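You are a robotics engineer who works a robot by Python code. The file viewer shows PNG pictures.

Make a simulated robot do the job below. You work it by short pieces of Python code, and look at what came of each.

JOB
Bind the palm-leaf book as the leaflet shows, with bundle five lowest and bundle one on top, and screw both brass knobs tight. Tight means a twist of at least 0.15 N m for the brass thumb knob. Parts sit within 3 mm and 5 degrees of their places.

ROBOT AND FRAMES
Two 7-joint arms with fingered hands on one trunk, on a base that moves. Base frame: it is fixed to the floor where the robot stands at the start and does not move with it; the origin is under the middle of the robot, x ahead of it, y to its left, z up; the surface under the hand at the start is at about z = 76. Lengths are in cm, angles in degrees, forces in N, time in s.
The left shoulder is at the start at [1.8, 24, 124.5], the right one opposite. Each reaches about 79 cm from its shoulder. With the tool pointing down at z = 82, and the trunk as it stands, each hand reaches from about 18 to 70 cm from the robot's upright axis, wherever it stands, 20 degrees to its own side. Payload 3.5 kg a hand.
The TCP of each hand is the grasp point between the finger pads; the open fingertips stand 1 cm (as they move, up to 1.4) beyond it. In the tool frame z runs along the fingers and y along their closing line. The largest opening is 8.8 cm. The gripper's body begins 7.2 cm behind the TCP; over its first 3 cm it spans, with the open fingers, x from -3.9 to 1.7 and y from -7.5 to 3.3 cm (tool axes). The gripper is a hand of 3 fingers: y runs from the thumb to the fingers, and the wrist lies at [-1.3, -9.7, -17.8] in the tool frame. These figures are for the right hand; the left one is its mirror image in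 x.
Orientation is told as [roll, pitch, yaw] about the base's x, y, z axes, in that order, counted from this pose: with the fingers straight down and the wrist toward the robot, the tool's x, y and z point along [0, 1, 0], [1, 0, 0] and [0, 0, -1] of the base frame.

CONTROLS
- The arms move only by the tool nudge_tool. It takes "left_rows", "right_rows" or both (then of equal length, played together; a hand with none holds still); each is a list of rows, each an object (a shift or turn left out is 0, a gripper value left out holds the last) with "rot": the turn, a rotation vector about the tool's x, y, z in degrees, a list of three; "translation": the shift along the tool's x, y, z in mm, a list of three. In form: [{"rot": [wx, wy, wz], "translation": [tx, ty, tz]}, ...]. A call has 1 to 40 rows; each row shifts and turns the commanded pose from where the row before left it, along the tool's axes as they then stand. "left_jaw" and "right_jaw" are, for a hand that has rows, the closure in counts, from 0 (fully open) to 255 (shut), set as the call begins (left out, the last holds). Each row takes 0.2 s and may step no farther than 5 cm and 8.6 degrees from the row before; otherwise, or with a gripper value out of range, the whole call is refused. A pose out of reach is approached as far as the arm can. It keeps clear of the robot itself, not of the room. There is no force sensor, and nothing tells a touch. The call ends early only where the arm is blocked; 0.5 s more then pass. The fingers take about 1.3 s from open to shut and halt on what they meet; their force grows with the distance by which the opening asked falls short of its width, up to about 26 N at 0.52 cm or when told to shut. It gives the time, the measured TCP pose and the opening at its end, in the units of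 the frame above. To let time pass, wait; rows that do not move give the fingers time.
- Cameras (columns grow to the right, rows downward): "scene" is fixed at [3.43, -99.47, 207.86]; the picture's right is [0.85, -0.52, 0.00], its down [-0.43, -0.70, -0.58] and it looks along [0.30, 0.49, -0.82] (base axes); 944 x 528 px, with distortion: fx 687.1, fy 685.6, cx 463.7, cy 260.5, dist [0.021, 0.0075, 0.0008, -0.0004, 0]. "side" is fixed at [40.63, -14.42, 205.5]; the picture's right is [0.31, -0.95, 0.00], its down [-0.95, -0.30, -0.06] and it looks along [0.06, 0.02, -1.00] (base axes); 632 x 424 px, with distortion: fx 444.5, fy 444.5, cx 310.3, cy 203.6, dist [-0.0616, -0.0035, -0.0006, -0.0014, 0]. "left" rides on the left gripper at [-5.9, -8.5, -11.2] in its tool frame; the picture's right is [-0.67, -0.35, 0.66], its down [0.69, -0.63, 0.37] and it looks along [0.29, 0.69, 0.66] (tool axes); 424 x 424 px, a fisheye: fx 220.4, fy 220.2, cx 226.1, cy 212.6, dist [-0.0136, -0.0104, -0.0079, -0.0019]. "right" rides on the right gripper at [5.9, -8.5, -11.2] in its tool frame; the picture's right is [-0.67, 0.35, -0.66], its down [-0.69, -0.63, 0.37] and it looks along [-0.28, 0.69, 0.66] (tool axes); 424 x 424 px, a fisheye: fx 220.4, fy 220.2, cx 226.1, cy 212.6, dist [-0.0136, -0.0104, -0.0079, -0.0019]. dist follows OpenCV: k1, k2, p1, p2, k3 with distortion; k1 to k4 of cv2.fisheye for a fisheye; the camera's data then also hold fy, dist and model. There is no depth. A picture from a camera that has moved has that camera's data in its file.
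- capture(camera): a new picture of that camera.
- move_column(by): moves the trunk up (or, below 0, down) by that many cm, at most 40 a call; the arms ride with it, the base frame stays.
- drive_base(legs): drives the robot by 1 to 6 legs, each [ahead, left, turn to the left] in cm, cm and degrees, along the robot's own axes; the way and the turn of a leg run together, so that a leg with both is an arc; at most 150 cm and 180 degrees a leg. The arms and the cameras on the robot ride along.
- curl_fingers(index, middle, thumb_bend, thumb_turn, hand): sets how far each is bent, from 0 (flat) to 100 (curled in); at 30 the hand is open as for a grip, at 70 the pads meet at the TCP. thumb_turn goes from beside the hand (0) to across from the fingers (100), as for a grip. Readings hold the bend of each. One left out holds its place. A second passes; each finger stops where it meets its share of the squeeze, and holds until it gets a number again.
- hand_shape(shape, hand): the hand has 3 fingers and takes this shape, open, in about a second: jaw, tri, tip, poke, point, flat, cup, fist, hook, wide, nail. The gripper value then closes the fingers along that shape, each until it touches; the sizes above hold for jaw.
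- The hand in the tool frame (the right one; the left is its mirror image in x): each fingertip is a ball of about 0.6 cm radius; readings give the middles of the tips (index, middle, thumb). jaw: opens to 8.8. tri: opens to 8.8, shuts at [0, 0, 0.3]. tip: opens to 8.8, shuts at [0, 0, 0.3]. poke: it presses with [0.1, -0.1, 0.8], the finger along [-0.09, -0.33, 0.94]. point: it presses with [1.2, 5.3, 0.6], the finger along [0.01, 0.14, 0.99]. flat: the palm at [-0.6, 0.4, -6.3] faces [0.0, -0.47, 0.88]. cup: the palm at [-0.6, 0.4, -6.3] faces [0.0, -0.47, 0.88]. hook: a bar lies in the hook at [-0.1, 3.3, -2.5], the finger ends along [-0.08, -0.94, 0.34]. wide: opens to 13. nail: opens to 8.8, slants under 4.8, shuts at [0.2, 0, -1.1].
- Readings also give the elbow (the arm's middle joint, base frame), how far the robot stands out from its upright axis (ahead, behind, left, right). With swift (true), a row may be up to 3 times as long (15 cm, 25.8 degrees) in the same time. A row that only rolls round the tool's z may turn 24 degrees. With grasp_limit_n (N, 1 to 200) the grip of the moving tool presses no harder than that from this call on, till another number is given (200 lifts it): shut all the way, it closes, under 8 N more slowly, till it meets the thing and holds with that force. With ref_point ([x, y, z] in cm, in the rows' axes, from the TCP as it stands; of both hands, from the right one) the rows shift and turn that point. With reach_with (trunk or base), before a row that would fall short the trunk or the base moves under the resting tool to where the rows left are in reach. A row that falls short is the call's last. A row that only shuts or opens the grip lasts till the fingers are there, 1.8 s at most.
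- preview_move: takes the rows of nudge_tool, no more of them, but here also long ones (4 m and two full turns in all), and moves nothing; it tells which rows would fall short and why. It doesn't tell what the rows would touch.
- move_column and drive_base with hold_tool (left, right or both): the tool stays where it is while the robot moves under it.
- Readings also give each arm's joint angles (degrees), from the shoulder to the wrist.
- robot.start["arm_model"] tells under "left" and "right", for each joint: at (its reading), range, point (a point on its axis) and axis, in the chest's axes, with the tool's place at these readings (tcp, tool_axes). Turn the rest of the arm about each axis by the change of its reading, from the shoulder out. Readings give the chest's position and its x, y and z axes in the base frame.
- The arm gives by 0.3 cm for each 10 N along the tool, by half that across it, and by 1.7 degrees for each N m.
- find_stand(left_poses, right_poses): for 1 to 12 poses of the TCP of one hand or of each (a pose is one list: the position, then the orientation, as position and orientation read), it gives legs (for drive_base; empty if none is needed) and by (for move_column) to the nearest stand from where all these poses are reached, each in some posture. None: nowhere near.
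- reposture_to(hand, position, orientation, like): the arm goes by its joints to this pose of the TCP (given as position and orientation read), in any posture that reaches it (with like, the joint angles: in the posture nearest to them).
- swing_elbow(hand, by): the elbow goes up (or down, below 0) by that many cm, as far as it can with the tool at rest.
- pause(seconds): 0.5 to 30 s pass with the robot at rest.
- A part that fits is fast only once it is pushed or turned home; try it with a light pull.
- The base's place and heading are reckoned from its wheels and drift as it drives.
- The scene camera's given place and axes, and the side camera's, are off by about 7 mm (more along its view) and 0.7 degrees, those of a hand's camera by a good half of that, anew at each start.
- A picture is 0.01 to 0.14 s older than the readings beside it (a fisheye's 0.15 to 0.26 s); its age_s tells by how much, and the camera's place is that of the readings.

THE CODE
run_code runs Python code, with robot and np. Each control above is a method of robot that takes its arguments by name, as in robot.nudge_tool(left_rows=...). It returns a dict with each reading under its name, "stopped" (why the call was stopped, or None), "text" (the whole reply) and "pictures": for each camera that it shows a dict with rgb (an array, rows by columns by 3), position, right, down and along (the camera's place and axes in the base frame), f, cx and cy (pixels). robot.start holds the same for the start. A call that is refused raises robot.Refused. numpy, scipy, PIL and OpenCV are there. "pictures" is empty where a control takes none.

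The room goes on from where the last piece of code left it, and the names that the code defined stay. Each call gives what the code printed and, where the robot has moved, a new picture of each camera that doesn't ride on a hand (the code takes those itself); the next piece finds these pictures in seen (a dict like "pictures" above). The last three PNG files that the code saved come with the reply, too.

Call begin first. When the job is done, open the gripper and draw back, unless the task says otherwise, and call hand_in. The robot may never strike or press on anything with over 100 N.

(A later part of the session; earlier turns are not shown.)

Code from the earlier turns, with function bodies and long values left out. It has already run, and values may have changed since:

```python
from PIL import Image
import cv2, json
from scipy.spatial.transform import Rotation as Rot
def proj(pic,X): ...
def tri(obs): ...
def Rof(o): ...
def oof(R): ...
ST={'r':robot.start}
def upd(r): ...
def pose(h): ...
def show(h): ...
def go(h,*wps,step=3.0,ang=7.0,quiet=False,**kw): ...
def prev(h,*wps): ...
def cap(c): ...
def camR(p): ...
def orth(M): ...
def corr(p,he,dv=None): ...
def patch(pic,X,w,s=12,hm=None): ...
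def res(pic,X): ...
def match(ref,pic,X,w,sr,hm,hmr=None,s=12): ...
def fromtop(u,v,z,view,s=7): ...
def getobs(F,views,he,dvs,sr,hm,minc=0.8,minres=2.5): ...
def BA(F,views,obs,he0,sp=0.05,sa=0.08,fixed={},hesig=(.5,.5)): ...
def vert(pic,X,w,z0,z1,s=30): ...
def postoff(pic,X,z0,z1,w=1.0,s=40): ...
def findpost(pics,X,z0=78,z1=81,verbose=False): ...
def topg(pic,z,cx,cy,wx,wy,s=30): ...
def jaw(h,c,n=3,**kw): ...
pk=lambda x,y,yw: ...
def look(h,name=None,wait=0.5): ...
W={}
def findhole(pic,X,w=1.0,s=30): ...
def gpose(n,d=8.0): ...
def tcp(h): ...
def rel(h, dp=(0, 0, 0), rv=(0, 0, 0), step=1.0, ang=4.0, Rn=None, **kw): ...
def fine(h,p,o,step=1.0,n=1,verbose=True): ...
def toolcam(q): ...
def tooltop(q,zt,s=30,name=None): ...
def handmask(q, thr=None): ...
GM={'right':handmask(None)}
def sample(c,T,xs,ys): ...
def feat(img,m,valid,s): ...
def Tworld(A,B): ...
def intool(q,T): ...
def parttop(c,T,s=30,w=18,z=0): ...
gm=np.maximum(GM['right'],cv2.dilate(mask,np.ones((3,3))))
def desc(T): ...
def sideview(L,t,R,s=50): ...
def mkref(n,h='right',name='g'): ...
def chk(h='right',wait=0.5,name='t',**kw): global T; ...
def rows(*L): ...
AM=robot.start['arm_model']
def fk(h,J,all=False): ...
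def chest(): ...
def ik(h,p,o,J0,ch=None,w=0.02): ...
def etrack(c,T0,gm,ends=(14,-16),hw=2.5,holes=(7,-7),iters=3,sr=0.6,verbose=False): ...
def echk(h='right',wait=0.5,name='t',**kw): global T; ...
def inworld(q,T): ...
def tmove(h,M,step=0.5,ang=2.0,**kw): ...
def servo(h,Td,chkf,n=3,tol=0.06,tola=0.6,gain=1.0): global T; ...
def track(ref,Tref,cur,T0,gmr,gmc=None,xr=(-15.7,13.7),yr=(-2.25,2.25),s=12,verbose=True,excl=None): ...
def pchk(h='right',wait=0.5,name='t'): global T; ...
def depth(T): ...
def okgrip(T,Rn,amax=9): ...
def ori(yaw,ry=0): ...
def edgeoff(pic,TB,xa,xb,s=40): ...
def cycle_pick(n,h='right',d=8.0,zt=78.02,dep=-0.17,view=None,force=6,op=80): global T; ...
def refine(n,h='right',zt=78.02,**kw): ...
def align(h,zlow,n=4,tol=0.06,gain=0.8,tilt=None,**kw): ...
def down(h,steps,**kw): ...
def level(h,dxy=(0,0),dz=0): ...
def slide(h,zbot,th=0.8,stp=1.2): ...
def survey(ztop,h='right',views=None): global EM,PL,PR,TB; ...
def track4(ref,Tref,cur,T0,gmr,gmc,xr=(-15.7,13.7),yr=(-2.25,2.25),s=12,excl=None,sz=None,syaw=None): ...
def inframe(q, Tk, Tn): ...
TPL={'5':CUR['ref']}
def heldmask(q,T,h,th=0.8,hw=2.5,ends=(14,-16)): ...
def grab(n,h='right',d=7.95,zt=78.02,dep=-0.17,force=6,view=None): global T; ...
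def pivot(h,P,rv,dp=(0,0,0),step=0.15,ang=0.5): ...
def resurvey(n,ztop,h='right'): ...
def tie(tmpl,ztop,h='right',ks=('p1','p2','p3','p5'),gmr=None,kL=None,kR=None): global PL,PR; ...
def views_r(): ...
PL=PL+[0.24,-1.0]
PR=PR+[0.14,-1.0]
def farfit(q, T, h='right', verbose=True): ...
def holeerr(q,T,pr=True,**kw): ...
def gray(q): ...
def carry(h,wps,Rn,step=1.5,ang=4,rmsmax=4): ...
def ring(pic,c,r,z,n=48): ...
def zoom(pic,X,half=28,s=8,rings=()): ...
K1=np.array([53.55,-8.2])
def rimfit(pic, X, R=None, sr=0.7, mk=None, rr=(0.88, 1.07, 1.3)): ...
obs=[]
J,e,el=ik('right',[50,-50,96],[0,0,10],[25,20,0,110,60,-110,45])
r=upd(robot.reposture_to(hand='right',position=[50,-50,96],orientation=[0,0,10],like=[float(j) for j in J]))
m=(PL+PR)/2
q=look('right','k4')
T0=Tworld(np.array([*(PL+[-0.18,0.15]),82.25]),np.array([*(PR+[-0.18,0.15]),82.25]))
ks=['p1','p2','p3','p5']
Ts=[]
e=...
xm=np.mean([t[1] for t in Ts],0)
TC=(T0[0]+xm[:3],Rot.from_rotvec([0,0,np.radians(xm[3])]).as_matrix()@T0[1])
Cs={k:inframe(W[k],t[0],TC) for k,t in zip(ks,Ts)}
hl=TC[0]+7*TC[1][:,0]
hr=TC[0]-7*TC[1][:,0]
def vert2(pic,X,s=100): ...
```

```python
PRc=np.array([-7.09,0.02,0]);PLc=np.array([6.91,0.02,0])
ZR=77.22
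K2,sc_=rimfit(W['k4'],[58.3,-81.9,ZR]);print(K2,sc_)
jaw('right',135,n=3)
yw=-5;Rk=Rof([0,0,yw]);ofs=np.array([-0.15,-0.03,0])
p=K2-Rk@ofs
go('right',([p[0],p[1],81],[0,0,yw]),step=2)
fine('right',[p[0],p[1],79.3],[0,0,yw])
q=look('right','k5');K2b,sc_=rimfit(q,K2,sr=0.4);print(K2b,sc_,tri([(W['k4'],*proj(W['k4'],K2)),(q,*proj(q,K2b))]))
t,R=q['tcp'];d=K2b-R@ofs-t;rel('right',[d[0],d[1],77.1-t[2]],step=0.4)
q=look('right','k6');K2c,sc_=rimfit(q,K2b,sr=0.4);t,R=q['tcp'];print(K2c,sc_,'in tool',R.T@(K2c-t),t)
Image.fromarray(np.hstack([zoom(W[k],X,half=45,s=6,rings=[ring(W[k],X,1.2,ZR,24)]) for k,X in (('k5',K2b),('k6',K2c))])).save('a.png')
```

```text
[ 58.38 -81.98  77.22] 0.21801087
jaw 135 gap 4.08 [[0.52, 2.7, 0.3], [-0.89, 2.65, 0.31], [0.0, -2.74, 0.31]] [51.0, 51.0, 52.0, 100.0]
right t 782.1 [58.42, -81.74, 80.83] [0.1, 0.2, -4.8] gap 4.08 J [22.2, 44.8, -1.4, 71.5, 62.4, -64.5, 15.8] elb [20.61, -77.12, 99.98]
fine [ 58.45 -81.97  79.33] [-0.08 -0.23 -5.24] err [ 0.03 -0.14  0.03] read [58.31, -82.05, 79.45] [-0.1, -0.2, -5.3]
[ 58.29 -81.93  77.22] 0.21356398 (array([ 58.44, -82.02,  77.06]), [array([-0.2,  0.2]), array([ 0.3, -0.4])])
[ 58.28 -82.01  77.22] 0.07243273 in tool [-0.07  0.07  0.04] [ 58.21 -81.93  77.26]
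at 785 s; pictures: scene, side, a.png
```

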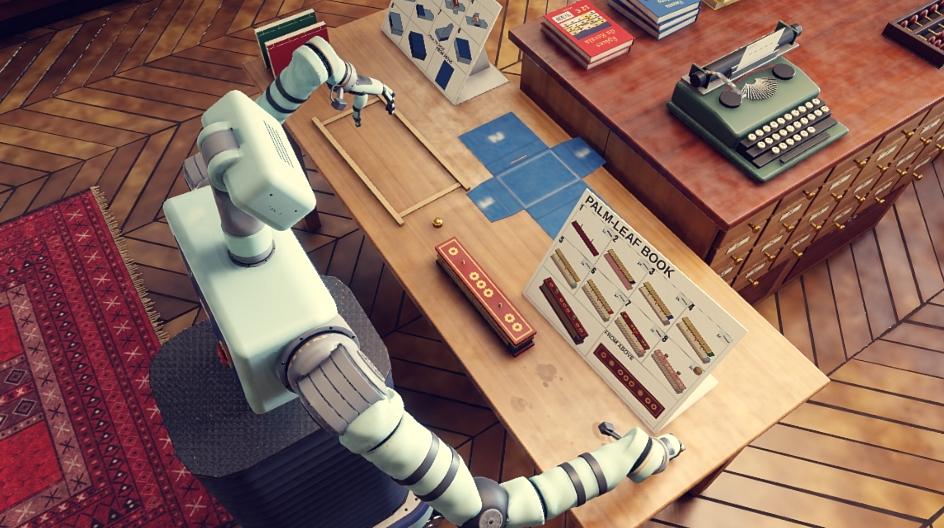

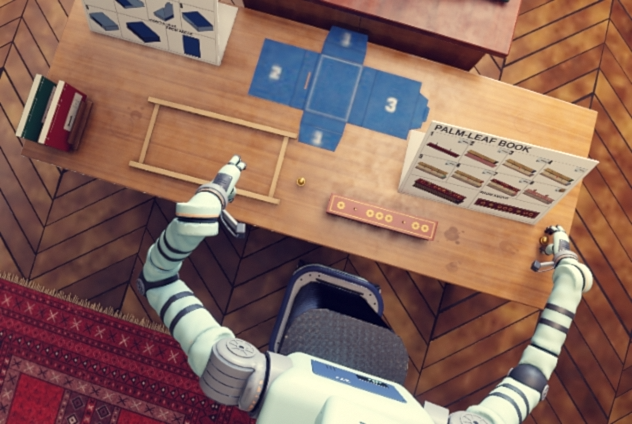

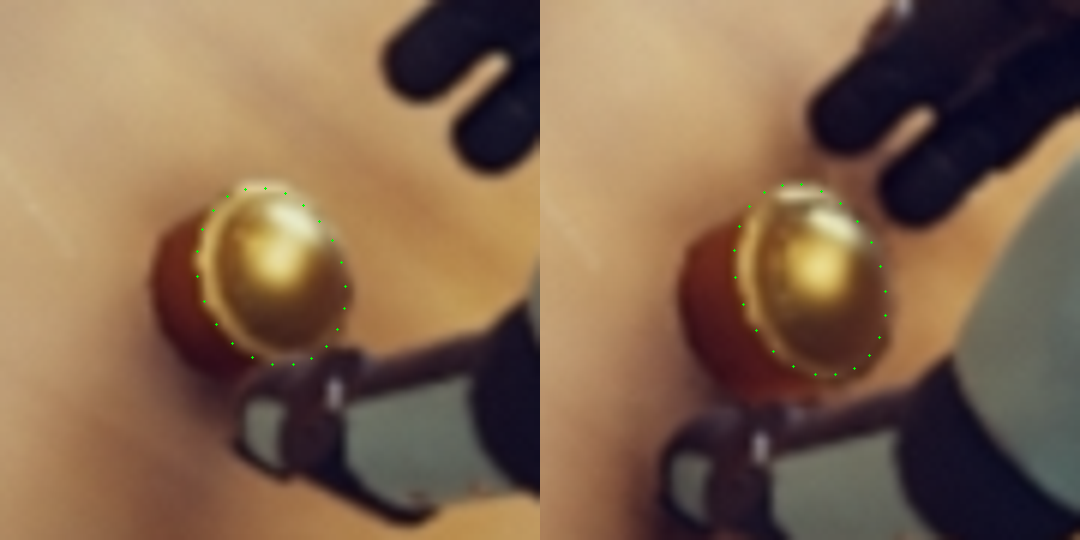

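```python
show('right')
rel('right',[0.05,0.03,-0.2],step=0.2);print(tcp('right')[0]);show('right')
jaw('right',255,n=7,grasp_limit_n=10)
q=look('right','k7');t,R=q['tcp'];X,sc_=rimfit(q,K2c,sr=0.4);print(X,sc_,R.T@(X-t),t)
rel('right',[0,0,2.4],step=0.6);show('right')
q=look('right','k8');print(ST['r']['right_fingertips'])
kt=R.T@(X-t)
def kz(q,kt,h=1.17,s=7):
    c=toolcam(q);return zoom(c,kt,half=40,s=s,rings=[ring(c,kt,1.2,kt[2],24),ring(c,kt,1.2,kt[2]+h,24)])
Image.fromarray(np.hstack([kz(W[k],kt) for k in ('k7','k8')])).save('a.png')
```

```text
right t 785.4 [58.18, -81.93, 77.31] [-0.1, -0.2, -5.3] gap 4.08 J [22.2, 42.3, -2.5, 65.9, 59.6, -57.6, 11.2] elb [20.19, -76.21, 98.97]
[ 58.17 -81.81  77.08]
right t 786.2 [58.18, -81.86, 77.11] [-0.1, -0.2, -5.3] gap 4.08 J [22.2, 42.1, -2.6, 65.8, 59.4, -57.4, 11.2] elb [20.1, -75.91, 98.7]
jaw 255 gap 1.73 [[0.52, 1.38, 0.27], [-0.88, 1.42, 0.38], [0.04, -1.64, 0.17]] [62.0, 62.0, 61.0, 100.0]
[ 58.3  -81.97  77.22] 0.0117198955 [-0.16  0.15 -0.14] [ 58.17 -81.79  77.08]
right t 790.4 [58.17, -81.89, 79.57] [-0.1, -0.1, -5.4] gap 1.73 J [21.5, 44.0, -1.7, 70.5, 60.8, -61.9, 15.0] elb [19.76, -77.04, 99.84]
[[0.52, 1.38, 0.27], [-0.88, 1.42, 0.38], [0.04, -1.64, 0.17]]
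at 791 s; pictures: scene, side, a.png
```

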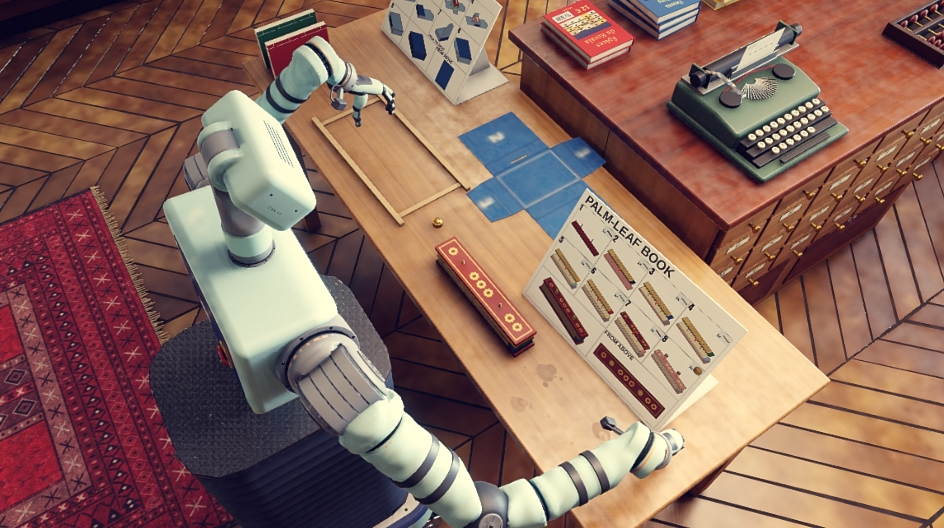

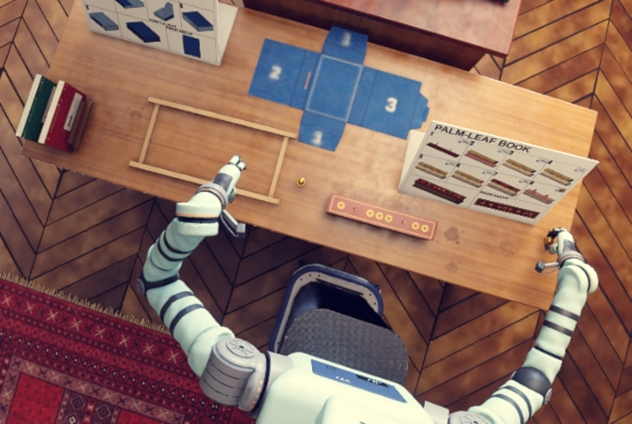

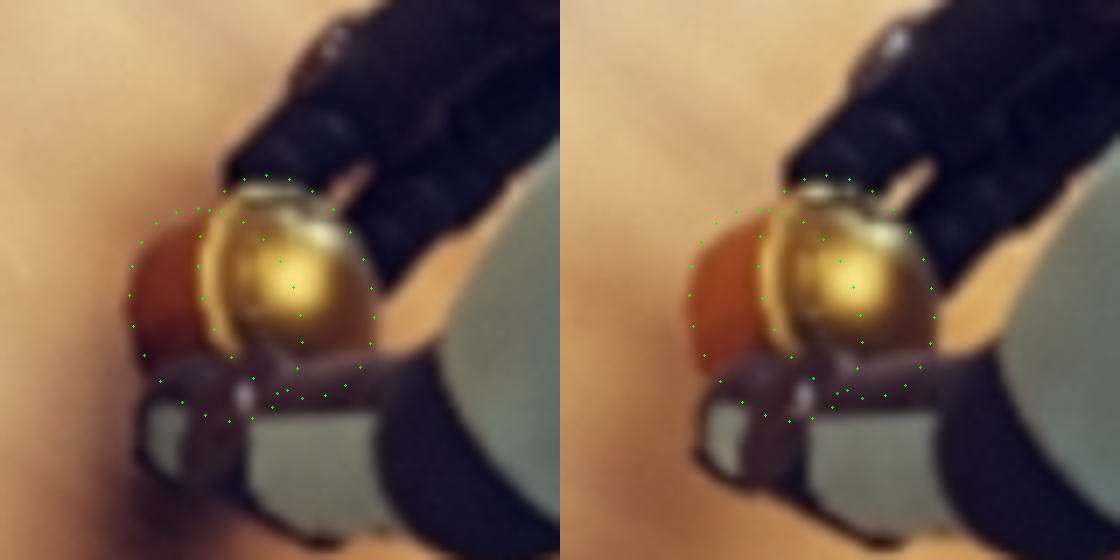

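```python
KH=1.17;KR=1.17
def knobfit(c,kt,mk,sr=0.3,verbose=True,hk=KH):
    # c: camera in tool frame; kt: rim centre guess (tool frame, z along the fingers)
    img=cv2.GaussianBlur(np.asarray(c['rgb']).astype(np.float32),(0,0),0.4)
    d=c['position'][:2]-kt[:2];a0=np.arctan2(d[1],d[0])
    def pts(k,r,z,a): return proj(c,np.stack([k[0]+r*np.cos(a),k[1]+r*np.sin(a),np.full(len(a),z)],1)).astype(np.float32)[None]
    def smp(im,p,i=cv2.INTER_CUBIC): return cv2.remap(im,p[...,0],p[...,1],i)[0]
    aT=a0+np.radians(np.arange(-120,121,6));aB=a0+np.radians(np.arange(-85,86,6))
    okT=smp(mk,pts(kt,KR,kt[2],aT),cv2.INTER_NEAREST)==0;okB=smp(mk,pts(kt,KR,kt[2]+hk,aB),cv2.INTER_NEAREST)==0
    def score(k):
        gT=smp(img,pts(k,KR-.08,k[2],aT))[:,1]-smp(img,pts(k,KR+.08,k[2],aT))[:,1]
        gB=np.linalg.norm(smp(img,pts(k,KR-.08,k[2]+hk,aB))-smp(img,pts(k,KR+.08,k[2]+hk,aB)),axis=1)
        return (np.tanh(gT/80)*okT).sum()+(np.tanh(gB/80)*okB).sum()
    b=max((score(kt+[x,y,0]),x,y) for x in np.arange(-sr,sr+.01,.04) for y in np.arange(-sr,sr+.01,.04))
    b=max((score(kt+[x,y,0]),x,y) for x in b[1]+np.arange(-.04,.041,.01) for y in b[2]+np.arange(-.04,.041,.01))
    k=kt+[b[1],b[2],0]
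    if verbose: print('knob',k,'score %.1f of %d'%(b[0],okT.sum()+okB.sum()))
    return k
c=toolcam(W['k8']);u,v=proj(c,kt);u0,v0=int(u-40),int(v-40)
kmask=np.zeros((424,424),np.uint8)
cv2.fillPoly(kmask,[np.round(np.array([(125,365),(190,340),(260,335),(370,340),(440,330),(560,330),(560,560),(125,560)])/7+[u0,v0]).astype(np.int32)],255)
KM={'right':kmask}
for k in ('k7','k8'): k2=knobfit(toolcam(W[k]),kt,kmask)
t,R=W['k6']['tcp'];print('open hand view',knobfit(toolcam(W['k6']),R.T@(K2c-t),kmask*0))
Image.fromarray(np.hstack([kz(W[k],k2) for k in ('k7','k8')])).save('a.png')
```

```text
knob [-0.17  0.06 -0.14] score 27.9 of 39
knob [-0.18  0.07 -0.14] score 24.5 of 39
knob [-0.08  0.03  0.04] score 30.6 of 70
open hand view [-0.08  0.03  0.04]
at 791 s; pictures: a.png
```

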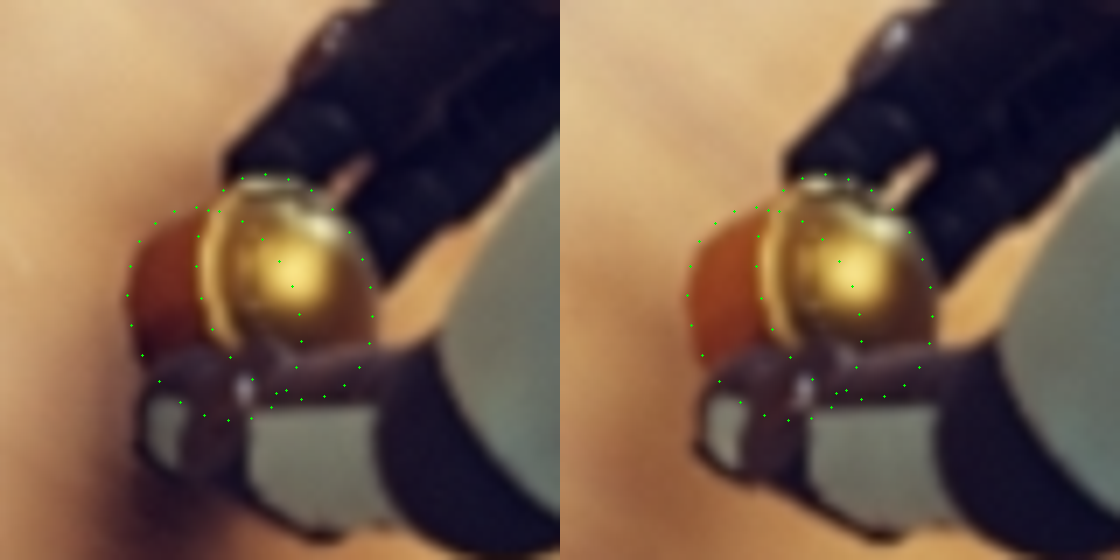

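```python
import inspect
show('right'); show('left')
print(k2, TC, PRc, PLc)
```

```text
right t 790.9 [58.18, -81.89, 79.57] [-0.1, -0.1, -5.2] gap 1.73 J [21.5, 44.0, -1.7, 70.5, 60.8, -61.8, 15.0] elb [19.76, -77.04, 99.84]
left t 790.9 [45.76, 4.16, 105.86] [-0.1, -0.1, 0.0] gap 6.62 J [17.5, 52.4, 21.3, 130.2, 104.5, -133.8, 74.4] elb [18.41, 15.13, 102.75]
[-0.18  0.07 -0.14] (array([ 50.31, -32.15,  82.25]), array([[-0.03,  1.  ,  0.  ],
       [ 1.  ,  0.03,  0.  ],
       [ 0.  ,  0.  , -1.  ]])) [-7.09  0.02  0.  ] [6.91 0.02 0.  ]
at 791 s; pictures: none, as the robot has not moved
```

```python
PRw=TC[0]+TC[1]@PRc; PLw=TC[0]+TC[1]@PLc
print(PRw,PLw, AM['right']['range'],AM['left']['range'], chest())
for h,P,J0 in [('right',PRw,[21.5,44,-1.7,70.5,60.8,-61.9,15]),('left',PLw,[17.5,52.3,21.2,130,104,-134,74])]:
    for sgn in (1,-1):
        J=np.array(J0,float)
        for yaw in range(0,sgn*181,sgn*30):
            J,e,el=ik(h,np.array([P[0],P[1],83.2]),(0,0,yaw),J)
            print(h,yaw,J,e,el)
q=look('right','kn_hold',0)
Image.fromarray(np.hstack([np.asarray(Image.fromarray(q['rgb']).resize((560,560))),kz(q,k2)])).save('a.png')
Image.fromarray(cap('scene')['rgb']).save('b.png')
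```

```text
[ 50.56 -39.24  82.25] [ 50.1  -25.24  82.25] [[-66.0, 170.0], [-23.0, 147.0], [-147.0, 147.0], [2.0, 144.0], [-164.0, 164.0], [-164.0, 164.0], [-172.0, 172.0]] [[-66.0, 170.0], [-23.0, 147.0], [-147.0, 147.0], [2.0, 144.0], [-164.0, 164.0], [-164.0, 164.0], [-172.0, 172.0]] (array([  5.27, -32.67, 119.67]), array([[ 1.  ,  0.01,  0.09],
       [-0.01,  1.  , -0.  ],
       [-0.09,  0.  ,  1.  ]]))
right 0 [  17.   -3.  -24.  106.   16. -101.   57.] 0.0 [ 17. -53.  90.]
right 30 [ 21.   8. -24. 106.  41. -94.  31.] 0.0 [ 20. -59.  91.]
right 60 [ 26.  14. -22.  99.  67. -94.   2.] 0.0 [ 23. -62.  93.]
right 90 [  34.   15.  -21.   87.   90. -105.  -23.] 0.0 [ 27. -62.  95.]
right 120 [  44.   14.  -24.   72.  108. -122.  -41.] 0.0 [ 31. -60.  98.]
right 150 [  54.   11.  -30.   57.  122. -141.  -56.] 0.0 [ 34. -57. 102.]
right 180 [  62.    7.  -39.   45.  133. -158.  -70.] 0.0 [ 36. -53. 104.]
right 0 [  17.   -3.  -24.  106.   16. -101.   57.] 0.0 [ 17. -53.  90.]
right -30 [  17.  -16.  -21.   98.   -5. -110.   83.] 0.0 [ 17. -47.  92.]
right -60 [  24.  -23.  -16.   86.   -8. -127.  119.] 0.0 [ 19. -44.  94.]
right -90 [  37.  -23.   -9.   71.   19. -158.  172.] 0.24 [ 24. -43.  97.]
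right -120 [  96.  -23.  147.   33. -113. -107.  172.] 4.18 [ 35. -39. 114.]
right -150 [ 103.  -23.  147.   56.  -96. -101.  172.] 6.39 [ 35. -38. 117.]
right -180 [106. -23. 147.  75. -76. -98. 172.] 10.78 [ 35. -38. 118.]
left 0 [  27.   20.  -40.  110.   35. -106.   85.] 0.0 [24. -2. 93.]
left 30 [  23.    2.  -32.  103.   20. -126.  106.] 0.0 [ 21. -11.  91.]
left 60 [  24.  -15.  -21.   90.    6. -137.  128.] 0.0 [ 20. -19.  93.]
left 90 [  34.  -23.   -8.   76.   16. -159.  169.] 0.0 [ 23. -23.  96.]
left 120 [  96.  -23.  147.   37. -114. -106.  172.] 4.37 [ 35. -27. 114.]
left 150 [ 104.  -23.  147.   59.  -96. -101.  172.] 5.16 [ 35. -28. 117.]
left 180 [106. -23. 147.  78. -77. -98. 172.] 9.48 [ 35. -29. 118.]
left 0 [  27.   20.  -40.  110.   35. -106.   85.] 0.0 [24. -2. 93.]
left -30 [ 30.  32. -42. 110.  48. -83.  52.] 0.0 [25.  4. 97.]
left -60 [ 34.  36. -41. 103.  72. -73.  12.] 0.0 [27.  5. 99.]
left -90 [ 40.  33. -39.  91.  98. -84. -24.] 0.0 [ 30.   3. 100.]
left -120 [  48.   28.  -41.   77.  117. -103.  -47.] 0.0 [ 33.  -0. 101.]
left -150 [  57.   22.  -47.   63.  130. -124.  -63.] 0.0 [ 36.  -4. 104.]
left -180 [  63.   16.  -54.   54.  138. -142.  -77.] 0.0 [ 38.  -9. 106.]
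at 791 s; pictures: a.png, b.png
```

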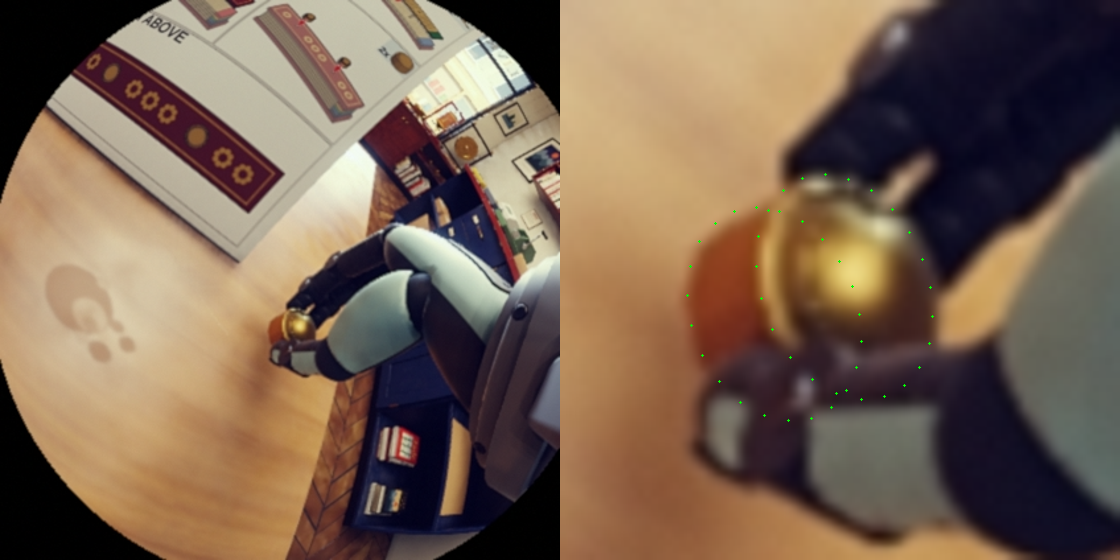

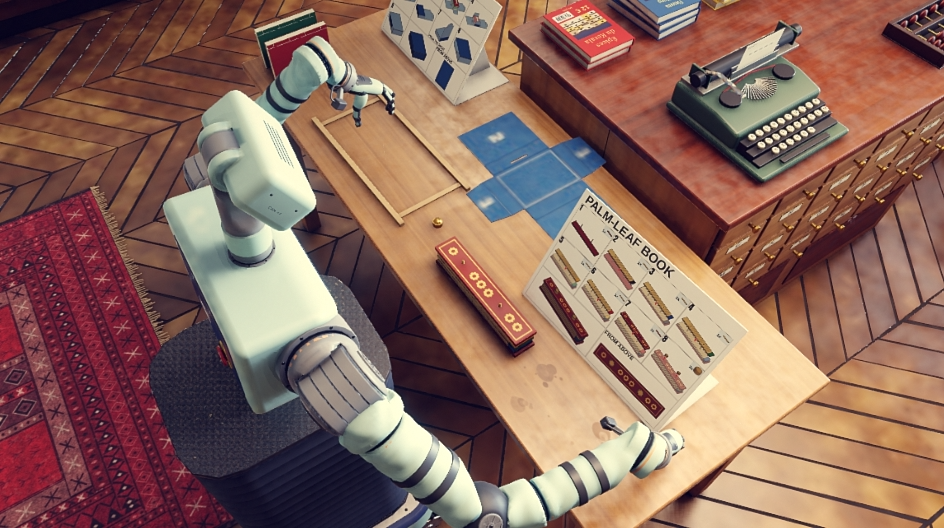

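```python
wps=[((56,-81.5,84),(0,0,-5)),((51,-76,88),(0,0,10)),((49.5,-55,88),(0,0,45)),((50.5,-41.5,87.5),(0,0,70))]
prev('right',*wps)
go('right',*wps,step=2.0,ang=5)
q=look('right','kp1')
Image.fromarray(np.hstack([np.asarray(Image.fromarray(q['rgb']).resize((560,560))),kz(q,k2)])).save('a.png')
print(q['tcp'][0],oof(q['tcp'][1]))
Tk,dx,err=track4(*TPL['c'],q,TC,gm,GM['right']);print(dx,err,Tk[0]+Tk[1]@PRc)
```

```text
every row is in reach
right fingertips at the last pose, as now bent (base frame): [[50.6, -40.0, 87.1], [51.9, -40.5, 87.0], [50.0, -43.0, 87.2]]
right t 797.1 [50.64, -41.43, 87.37] [0.0, -0.1, 69.7] gap 1.65 J [35.4, 31.2, -30.5, 102.3, 85.8, -88.8, 1.3] elb [27.03, -69.31, 98.46]
[ 50.54 -41.61  87.37] [-0.03 -0.   69.7 ]
[-0.01 -0.01 -0.02  0.08] 0.6306974291801453 [ 50.56 -39.25  82.23]
at 798 s; pictures: scene, side, a.png
```

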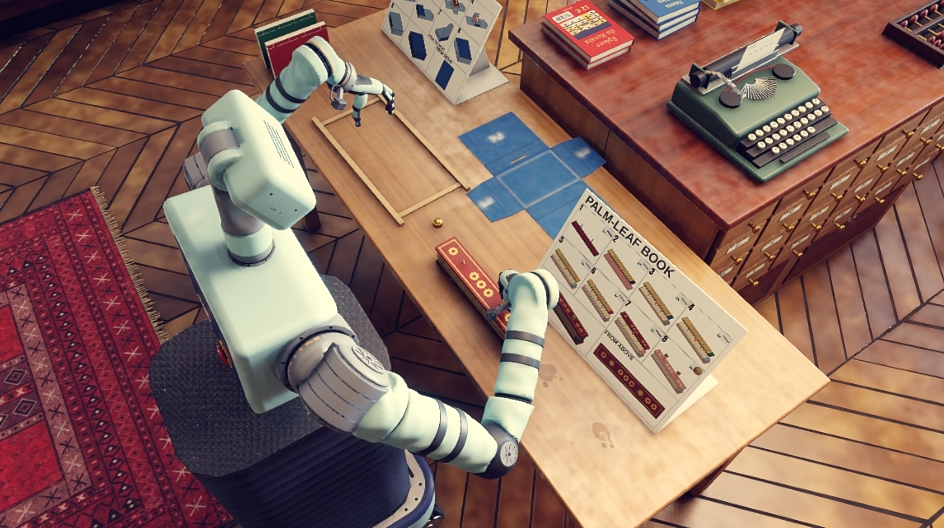

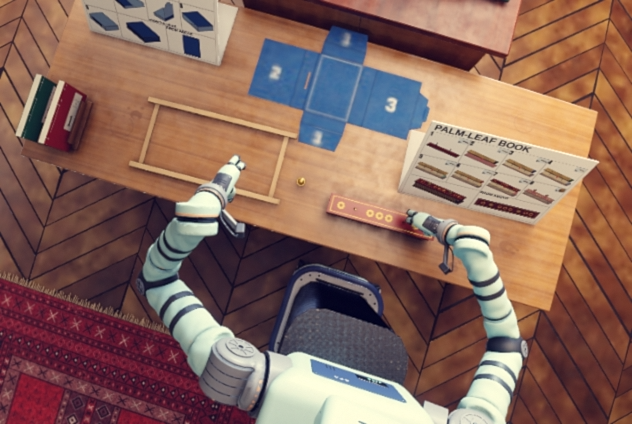

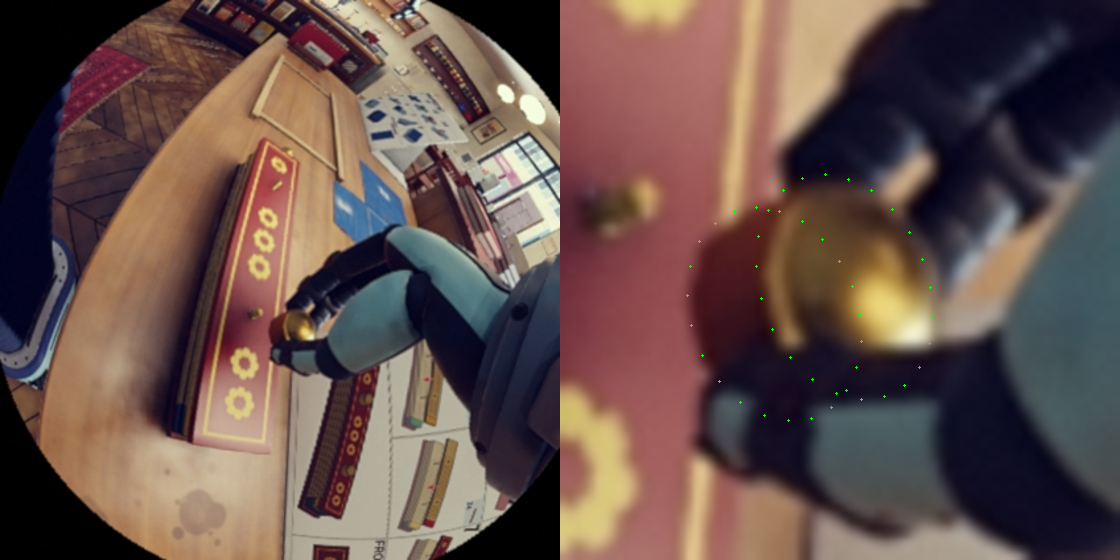

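```python
k2b=knobfit(toolcam(q),k2,KM['right'])
J,e,el=ik('left',np.array([43,-12,97.]),(0,0,-30),[30,32,-42,110,48,-83,52]);print(J,e,el)
jaw('left',200)
r=upd(robot.reposture_to(hand='left',position=[43,-12,97],orientation=[0,0,-30],like=[float(j) for j in J]));show('left')
print(ik('left',np.array([42.5,-29,80.]),(0,0,-35),J))
prev('left',((42.5,-29,90),(0,0,-35)),((42.5,-29,80),(0,0,-35)))
```

```text
knob [-0.27  0.03 -0.14] score 20.4 of 37
[ 23.  67. -21. 140.  79. -88.  59.] 0.0 [ 20.  18. 108.]
jaw 200 gap 2.02 [[-0.5, 1.47, 0.31], [0.88, 1.6, 0.34], [-0.06, -1.63, 0.19]] [62.0, 61.0, 61.0, 100.0]
left t 801.4 [42.82, -11.99, 97.01] [0.3, 0.1, -30.2] gap 2.03 J [24.5, 68.1, -23.1, 140.3, 78.5, -86.1, 59.9] elb [20.19, 17.77, 109.25]
(array([ 25.,  30., -52., 116.,  38., -82.,  56.]), 0.0, array([22.,  3., 95.]))
every row is in reach
left fingertips at the last pose, as now bent (base frame): [[43.7, -30.4, 79.8], [44.6, -29.3, 79.8], [41.4, -28.2, 79.9]]
at 801 s; pictures: scene, side
```

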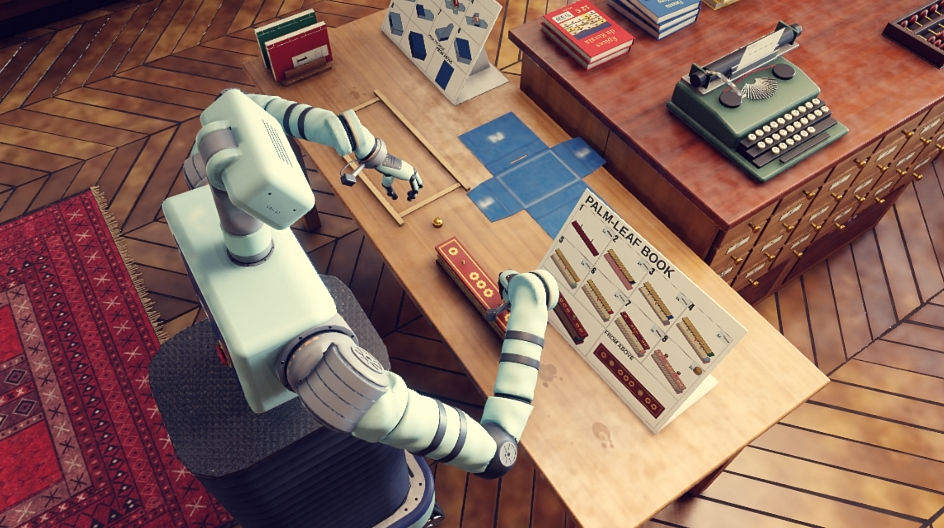

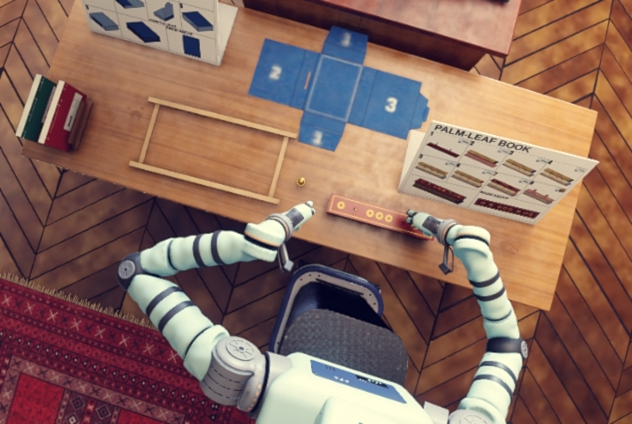

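```python
go('left',((42,-30,90),(0,0,-35)),((42,-30,80.5),(0,0,-35)),step=2.5)
PRw=Tk[0]+Tk[1]@PRc
k2=np.array([-0.22,0.02,-0.14])
def over(P,z,yaw,k):
    R=Rof((0,0,yaw));return np.array([P[0],P[1],z])-R@np.array([k[0],k[1],0.]),(0,0,yaw)
go('right',over(PRw,86.0,100,k2),step=1.0,ang=4)
qr=look('right','kp2');ql=look('left','kp2l',0)
Pt=np.array([PRw[0],PRw[1],83.45])
Image.fromarray(np.hstack([np.asarray(Image.fromarray(qr['rgb']).resize((640,640))),np.asarray(Image.fromarray(ql['rgb']).resize((640,640)))])).save('a.png')
def rings_for(q,t,R,k):
    c=t+R@k
    return [ring(q,c,1.2,c[2],24),ring(q,c,1.2,c[2]-1.17,24),ring(q,Pt,0.2,Pt[2],8),ring(q,Pt,0.2,82.25,8)]
t,R=qr['tcp'];print(t,oof(R))
Image.fromarray(np.hstack([zoom(qq,Pt+[0,0,1],40,8,rings_for(qq,t,R,k2)) for qq in (qr,ql)])).save('b.png')
```

```text
left t 804.7 [42.27, -30.23, 80.72] [-0.4, -0.3, -34.8] gap 2.03 J [31.3, 32.3, -58.9, 117.0, 38.6, -82.4, 65.9] elb [25.1, 3.49, 96.69]
right t 807.3 [50.36, -38.99, 85.88] [-0.1, 0.0, 100.0] gap 1.71 J [44.0, 26.9, -35.4, 86.8, 104.9, -97.5, -27.0] elb [30.68, -66.23, 100.0]
[ 50.29 -39.15  86.07] [-0.03  0.01 99.95]
at 808 s; pictures: scene, side, a.png, b.png
```

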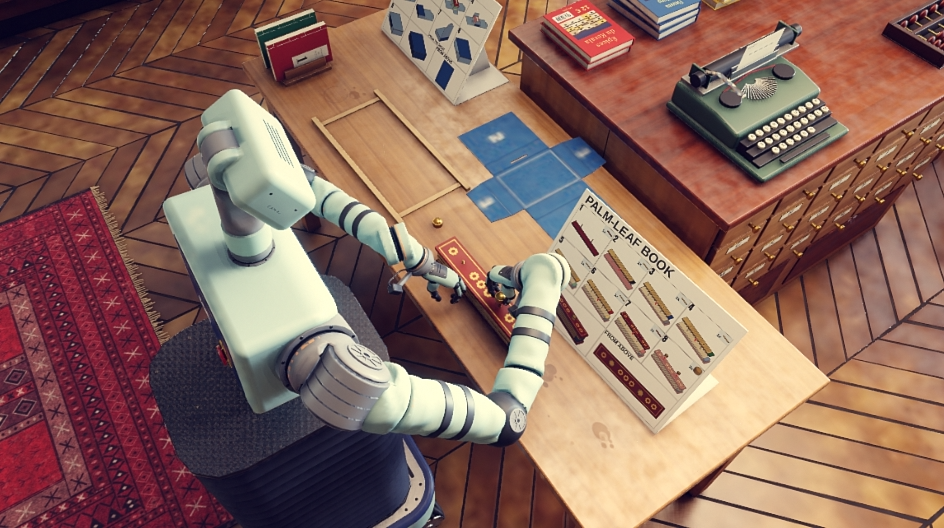

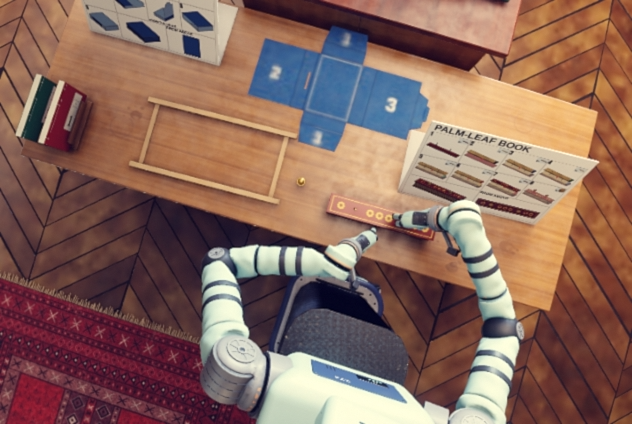

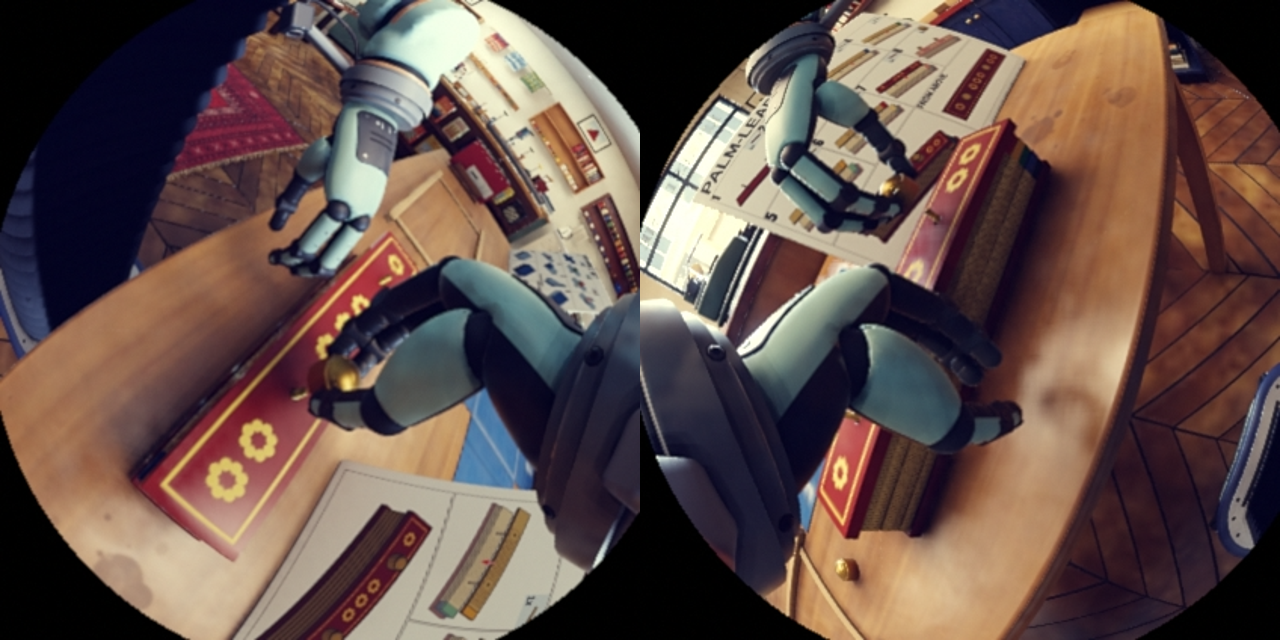

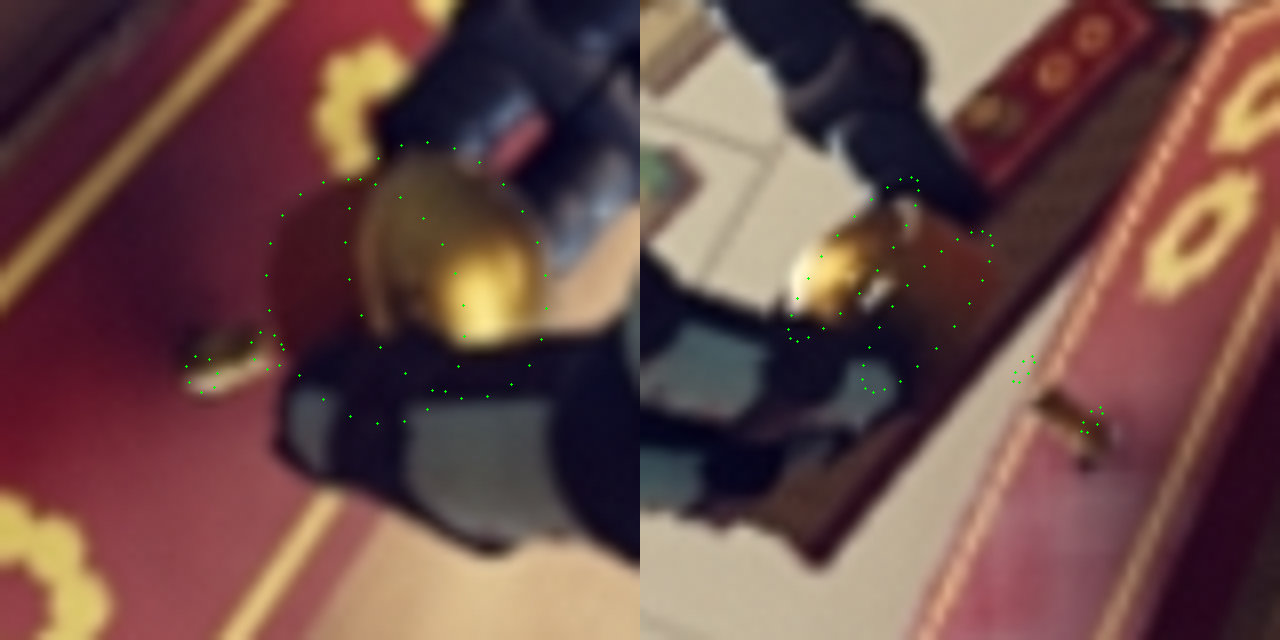

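```python
def upview(q,P,z0=81.5,z1=87.5,hw=2.6,s=100,grid=True,marks=(),gain=1.0,gam=1.0):
    P=np.array(P,float);d=P[:2]-q['position'][:2];d/=np.linalg.norm(d);u=np.array([d[1],-d[0],0.]) # picture's right
    a=np.arange(-hw,hw,1/s);z=np.arange(z1,z0,-1/s);A,Zz=np.meshgrid(a,z)
    X=np.array([P[0],P[1],0])+A[...,None]*u+Zz[...,None]*np.array([0,0,1.])
    uv=proj(q,X.reshape(-1,3)).reshape(A.shape+(2,)).astype(np.float32)
    im=cv2.remap(np.asarray(q['rgb']),uv[...,0],uv[...,1],cv2.INTER_CUBIC)
    im=(255*np.clip(gain*im/255.,0,1)**gam).astype(np.uint8).copy()
    if grid:
        for x in (-1.2,0,1.2):
            for yy in range(0,im.shape[0],10): im[yy:yy+2,int((x+hw)*s)]=(0,255,0)
        for zz in np.arange(np.ceil(z0),z1,1.):
            y=int((z1-zz)*s);im[y,:25]=(0,255,255);cv2.putText(im,'%d'%zz,(27,y+5),0,0.5,(0,255,255),1)
    print('view dir',d.round(2),'right',u.round(2),'elev',round(np.degrees(np.arctan2(q['position'][2]-84,np.linalg.norm(P[:2]-q['position'][:2])))))
    return im
Image.fromarray(np.hstack([upview(qq,PRw,81.5,88.5,gam=0.7) for qq in (qr,ql)])).save('a.png')
```

```text
view dir [0.42 0.91] right [ 0.91 -0.42  0.  ] elev 51
view dir [ 0.9  -0.44] right [-0.44 -0.9   0.  ] elev 21
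at 808 s; pictures: a.png
```

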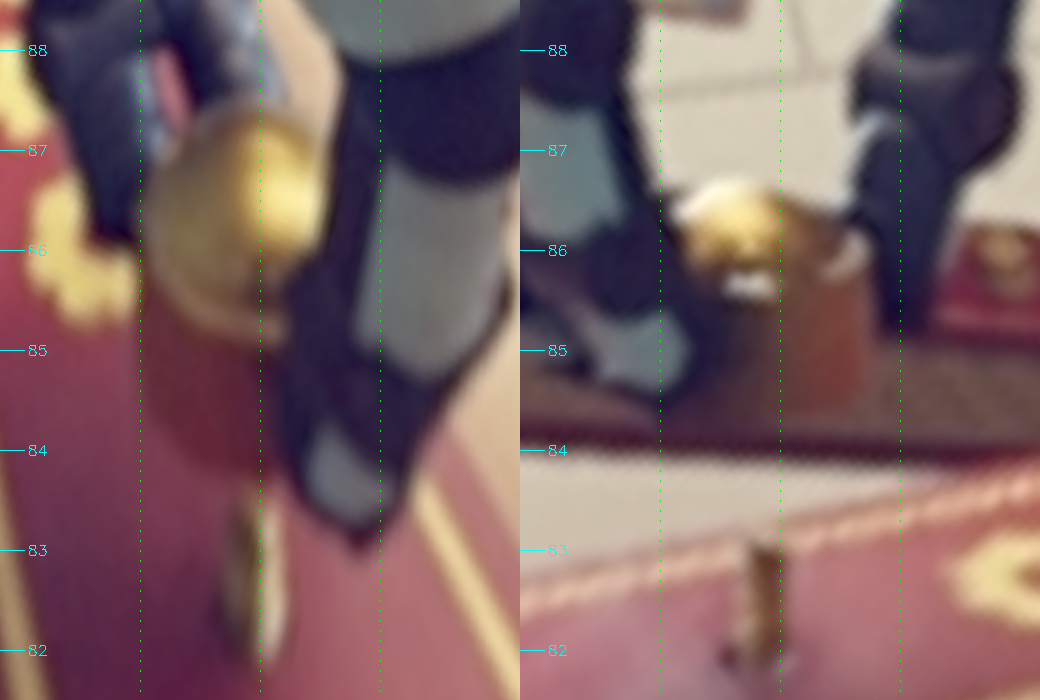

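```python
def kn_look(tag,P=None,z0=81.5,z1=87.0,h='right',wait=0.5,save='a.png'):
    P=PRw if P is None else P
    o='left' if h=='right' else 'right'
    qa=look(h,tag,wait);qb=look(o,tag+'o',0);t,R=qa['tcp']
    print(tag,'tcp',t,oof(R),'knob',(t+R@KK[h]).round(2),'gap',ST['r'][h+'_finger_gap'],ST['r'][h+'_fingertips'])
    im=np.hstack([upview(qq,P,z0,z1,gam=0.7,hw=2.2,s=80) for qq in (qa,qb)])
    if save: Image.fromarray(im).save(save)
    return im
KK={'right':k2}
ims=[]
for yaw in (40,140):
    p,o=over(PRw,85.2,yaw,k2)
    go('right',(p,o),step=1.0,ang=6,quiet=True);fine('right',p,o)
    ims.append(kn_look('kp_%d'%yaw,save=None))
Image.fromarray(np.vstack(ims)).resize((1056,1320),Image.BICUBIC).save('a.png')
```

```text
fine [ 50.35 -39.19  85.28] [-0.05 -0.01 40.21] err [-0.05 -0.1   0.08] read [50.43, -39.1, 85.32] [0.0, 0.0, 40.4]
kp_40 tcp [ 50.35 -39.2   85.29] [-0.04 -0.01 40.23] knob [ 50.51 -39.35  85.43] gap 1.73 [[0.52, 1.47, 0.33], [-0.89, 1.29, 0.28], [-0.04, -1.6, 0.33]]
view dir [0.99 0.11] right [ 0.11 -0.99  0.  ] elev 49
view dir [ 0.9  -0.45] right [-0.45 -0.9   0.  ] elev 21
fine [ 50.4  -39.45  85.15] [ -0.15   0.02 140.25] err [-0.03 -0.03 -0.05] read [50.47, -39.33, 85.1] [-0.1, 0.0, 140.2]
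kp_140 tcp [ 50.4  -39.46  85.15] [ -0.16   0.01 140.22] knob [ 50.52 -39.28  85.29] gap 1.86 [[0.52, 1.47, 0.33], [-1.0, 1.53, 0.3], [0.02, -1.61, 0.22]]
view dir [-0.27  0.96] right [0.96 0.27 0.  ] elev 48
view dir [ 0.89 -0.45] right [-0.45 -0.89  0.  ] elev 21
at 816 s; pictures: scene, side, a.png
```

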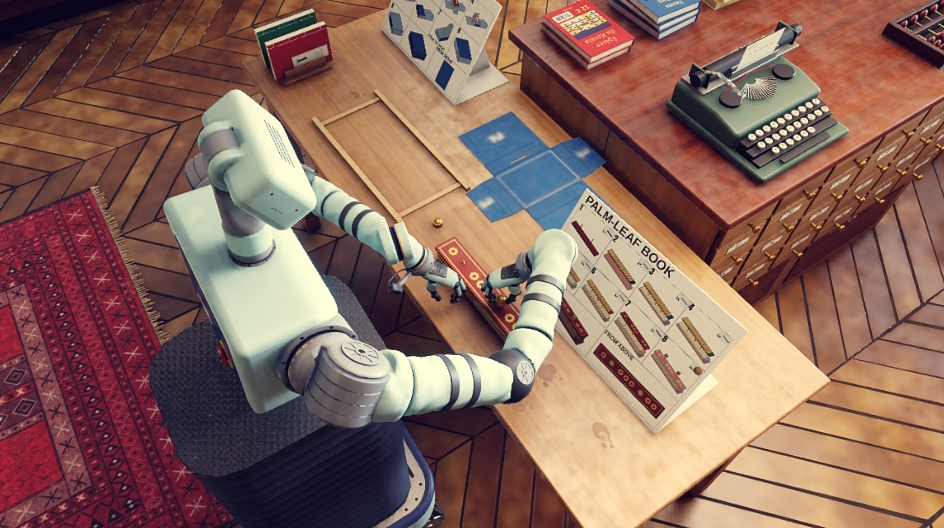

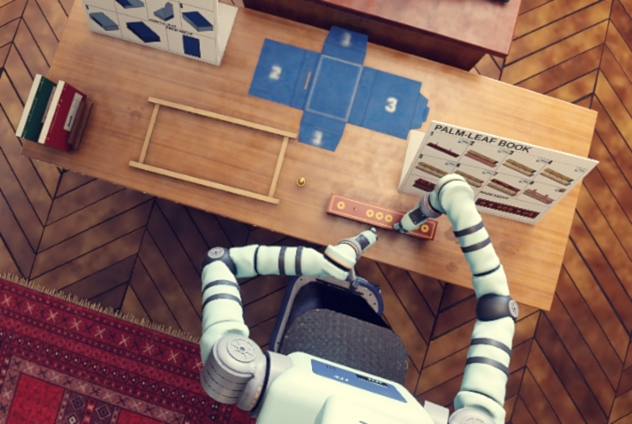

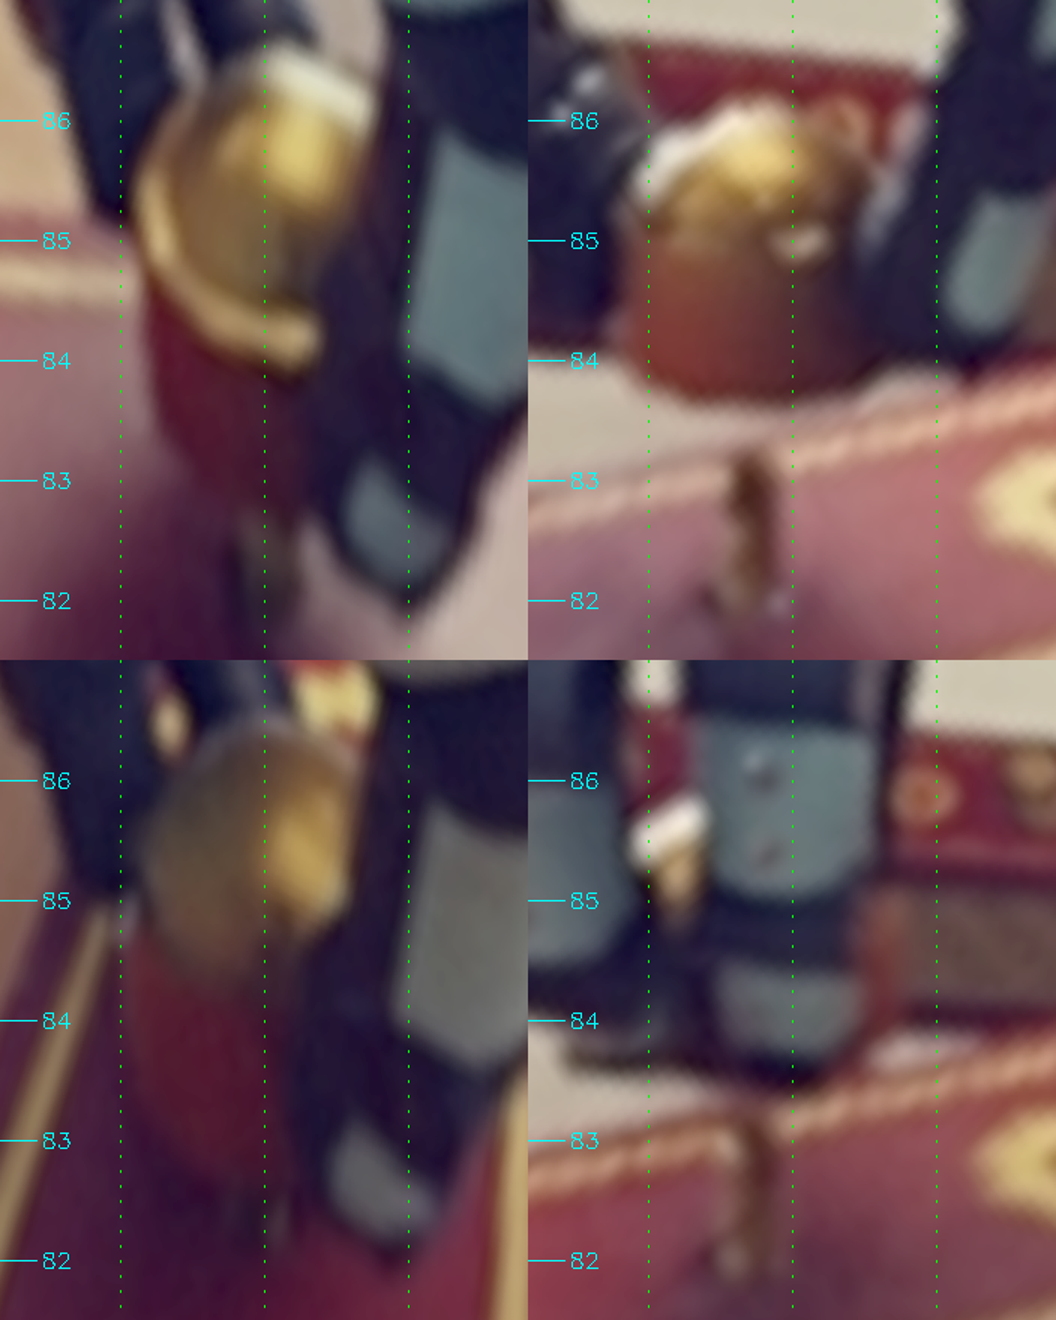

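```python
ims=[];R140=Rof((0,0,140))
rel('right',(0,0.05,-0.55),step=0.3,Rn=R140);ims.append(kn_look('kd1',save=None,z0=81.3,z1=86))
rel('right',(0,0,-0.35),step=0.15,Rn=R140);ims.append(kn_look('kd2',save=None,z0=81.3,z1=86))
Image.fromarray(np.vstack(ims)).resize((1056,1128),Image.BICUBIC).save('a.png')
Image.fromarray(np.hstack([kz(W[n],k2,s=5) for n in ('kp_140','kd1','kd2')])).save('b.png')
```

```text
kd1 tcp [ 50.39 -39.45  84.67] [ -0.09  -0.04 140.15] knob [ 50.52 -39.27  84.81] gap 1.86 [[0.52, 1.47, 0.33], [-1.0, 1.53, 0.3], [0.02, -1.61, 0.22]]
view dir [-0.27  0.96] right [0.96 0.27 0.  ] elev 47
view dir [ 0.89 -0.45] right [-0.45 -0.89  0.  ] elev 21
kd2 tcp [ 50.46 -39.33  84.41] [ -0.08   0.08 140.19] knob [ 50.59 -39.15  84.56] gap 1.87 [[0.52, 1.47, 0.33], [-1.0, 1.53, 0.3], [0.02, -1.61, 0.22]]
view dir [-0.28  0.96] right [0.96 0.28 0.  ] elev 47
view dir [ 0.89 -0.45] right [-0.45 -0.89  0.  ] elev 21
at 819 s; pictures: scene, side, a.png, b.png
```

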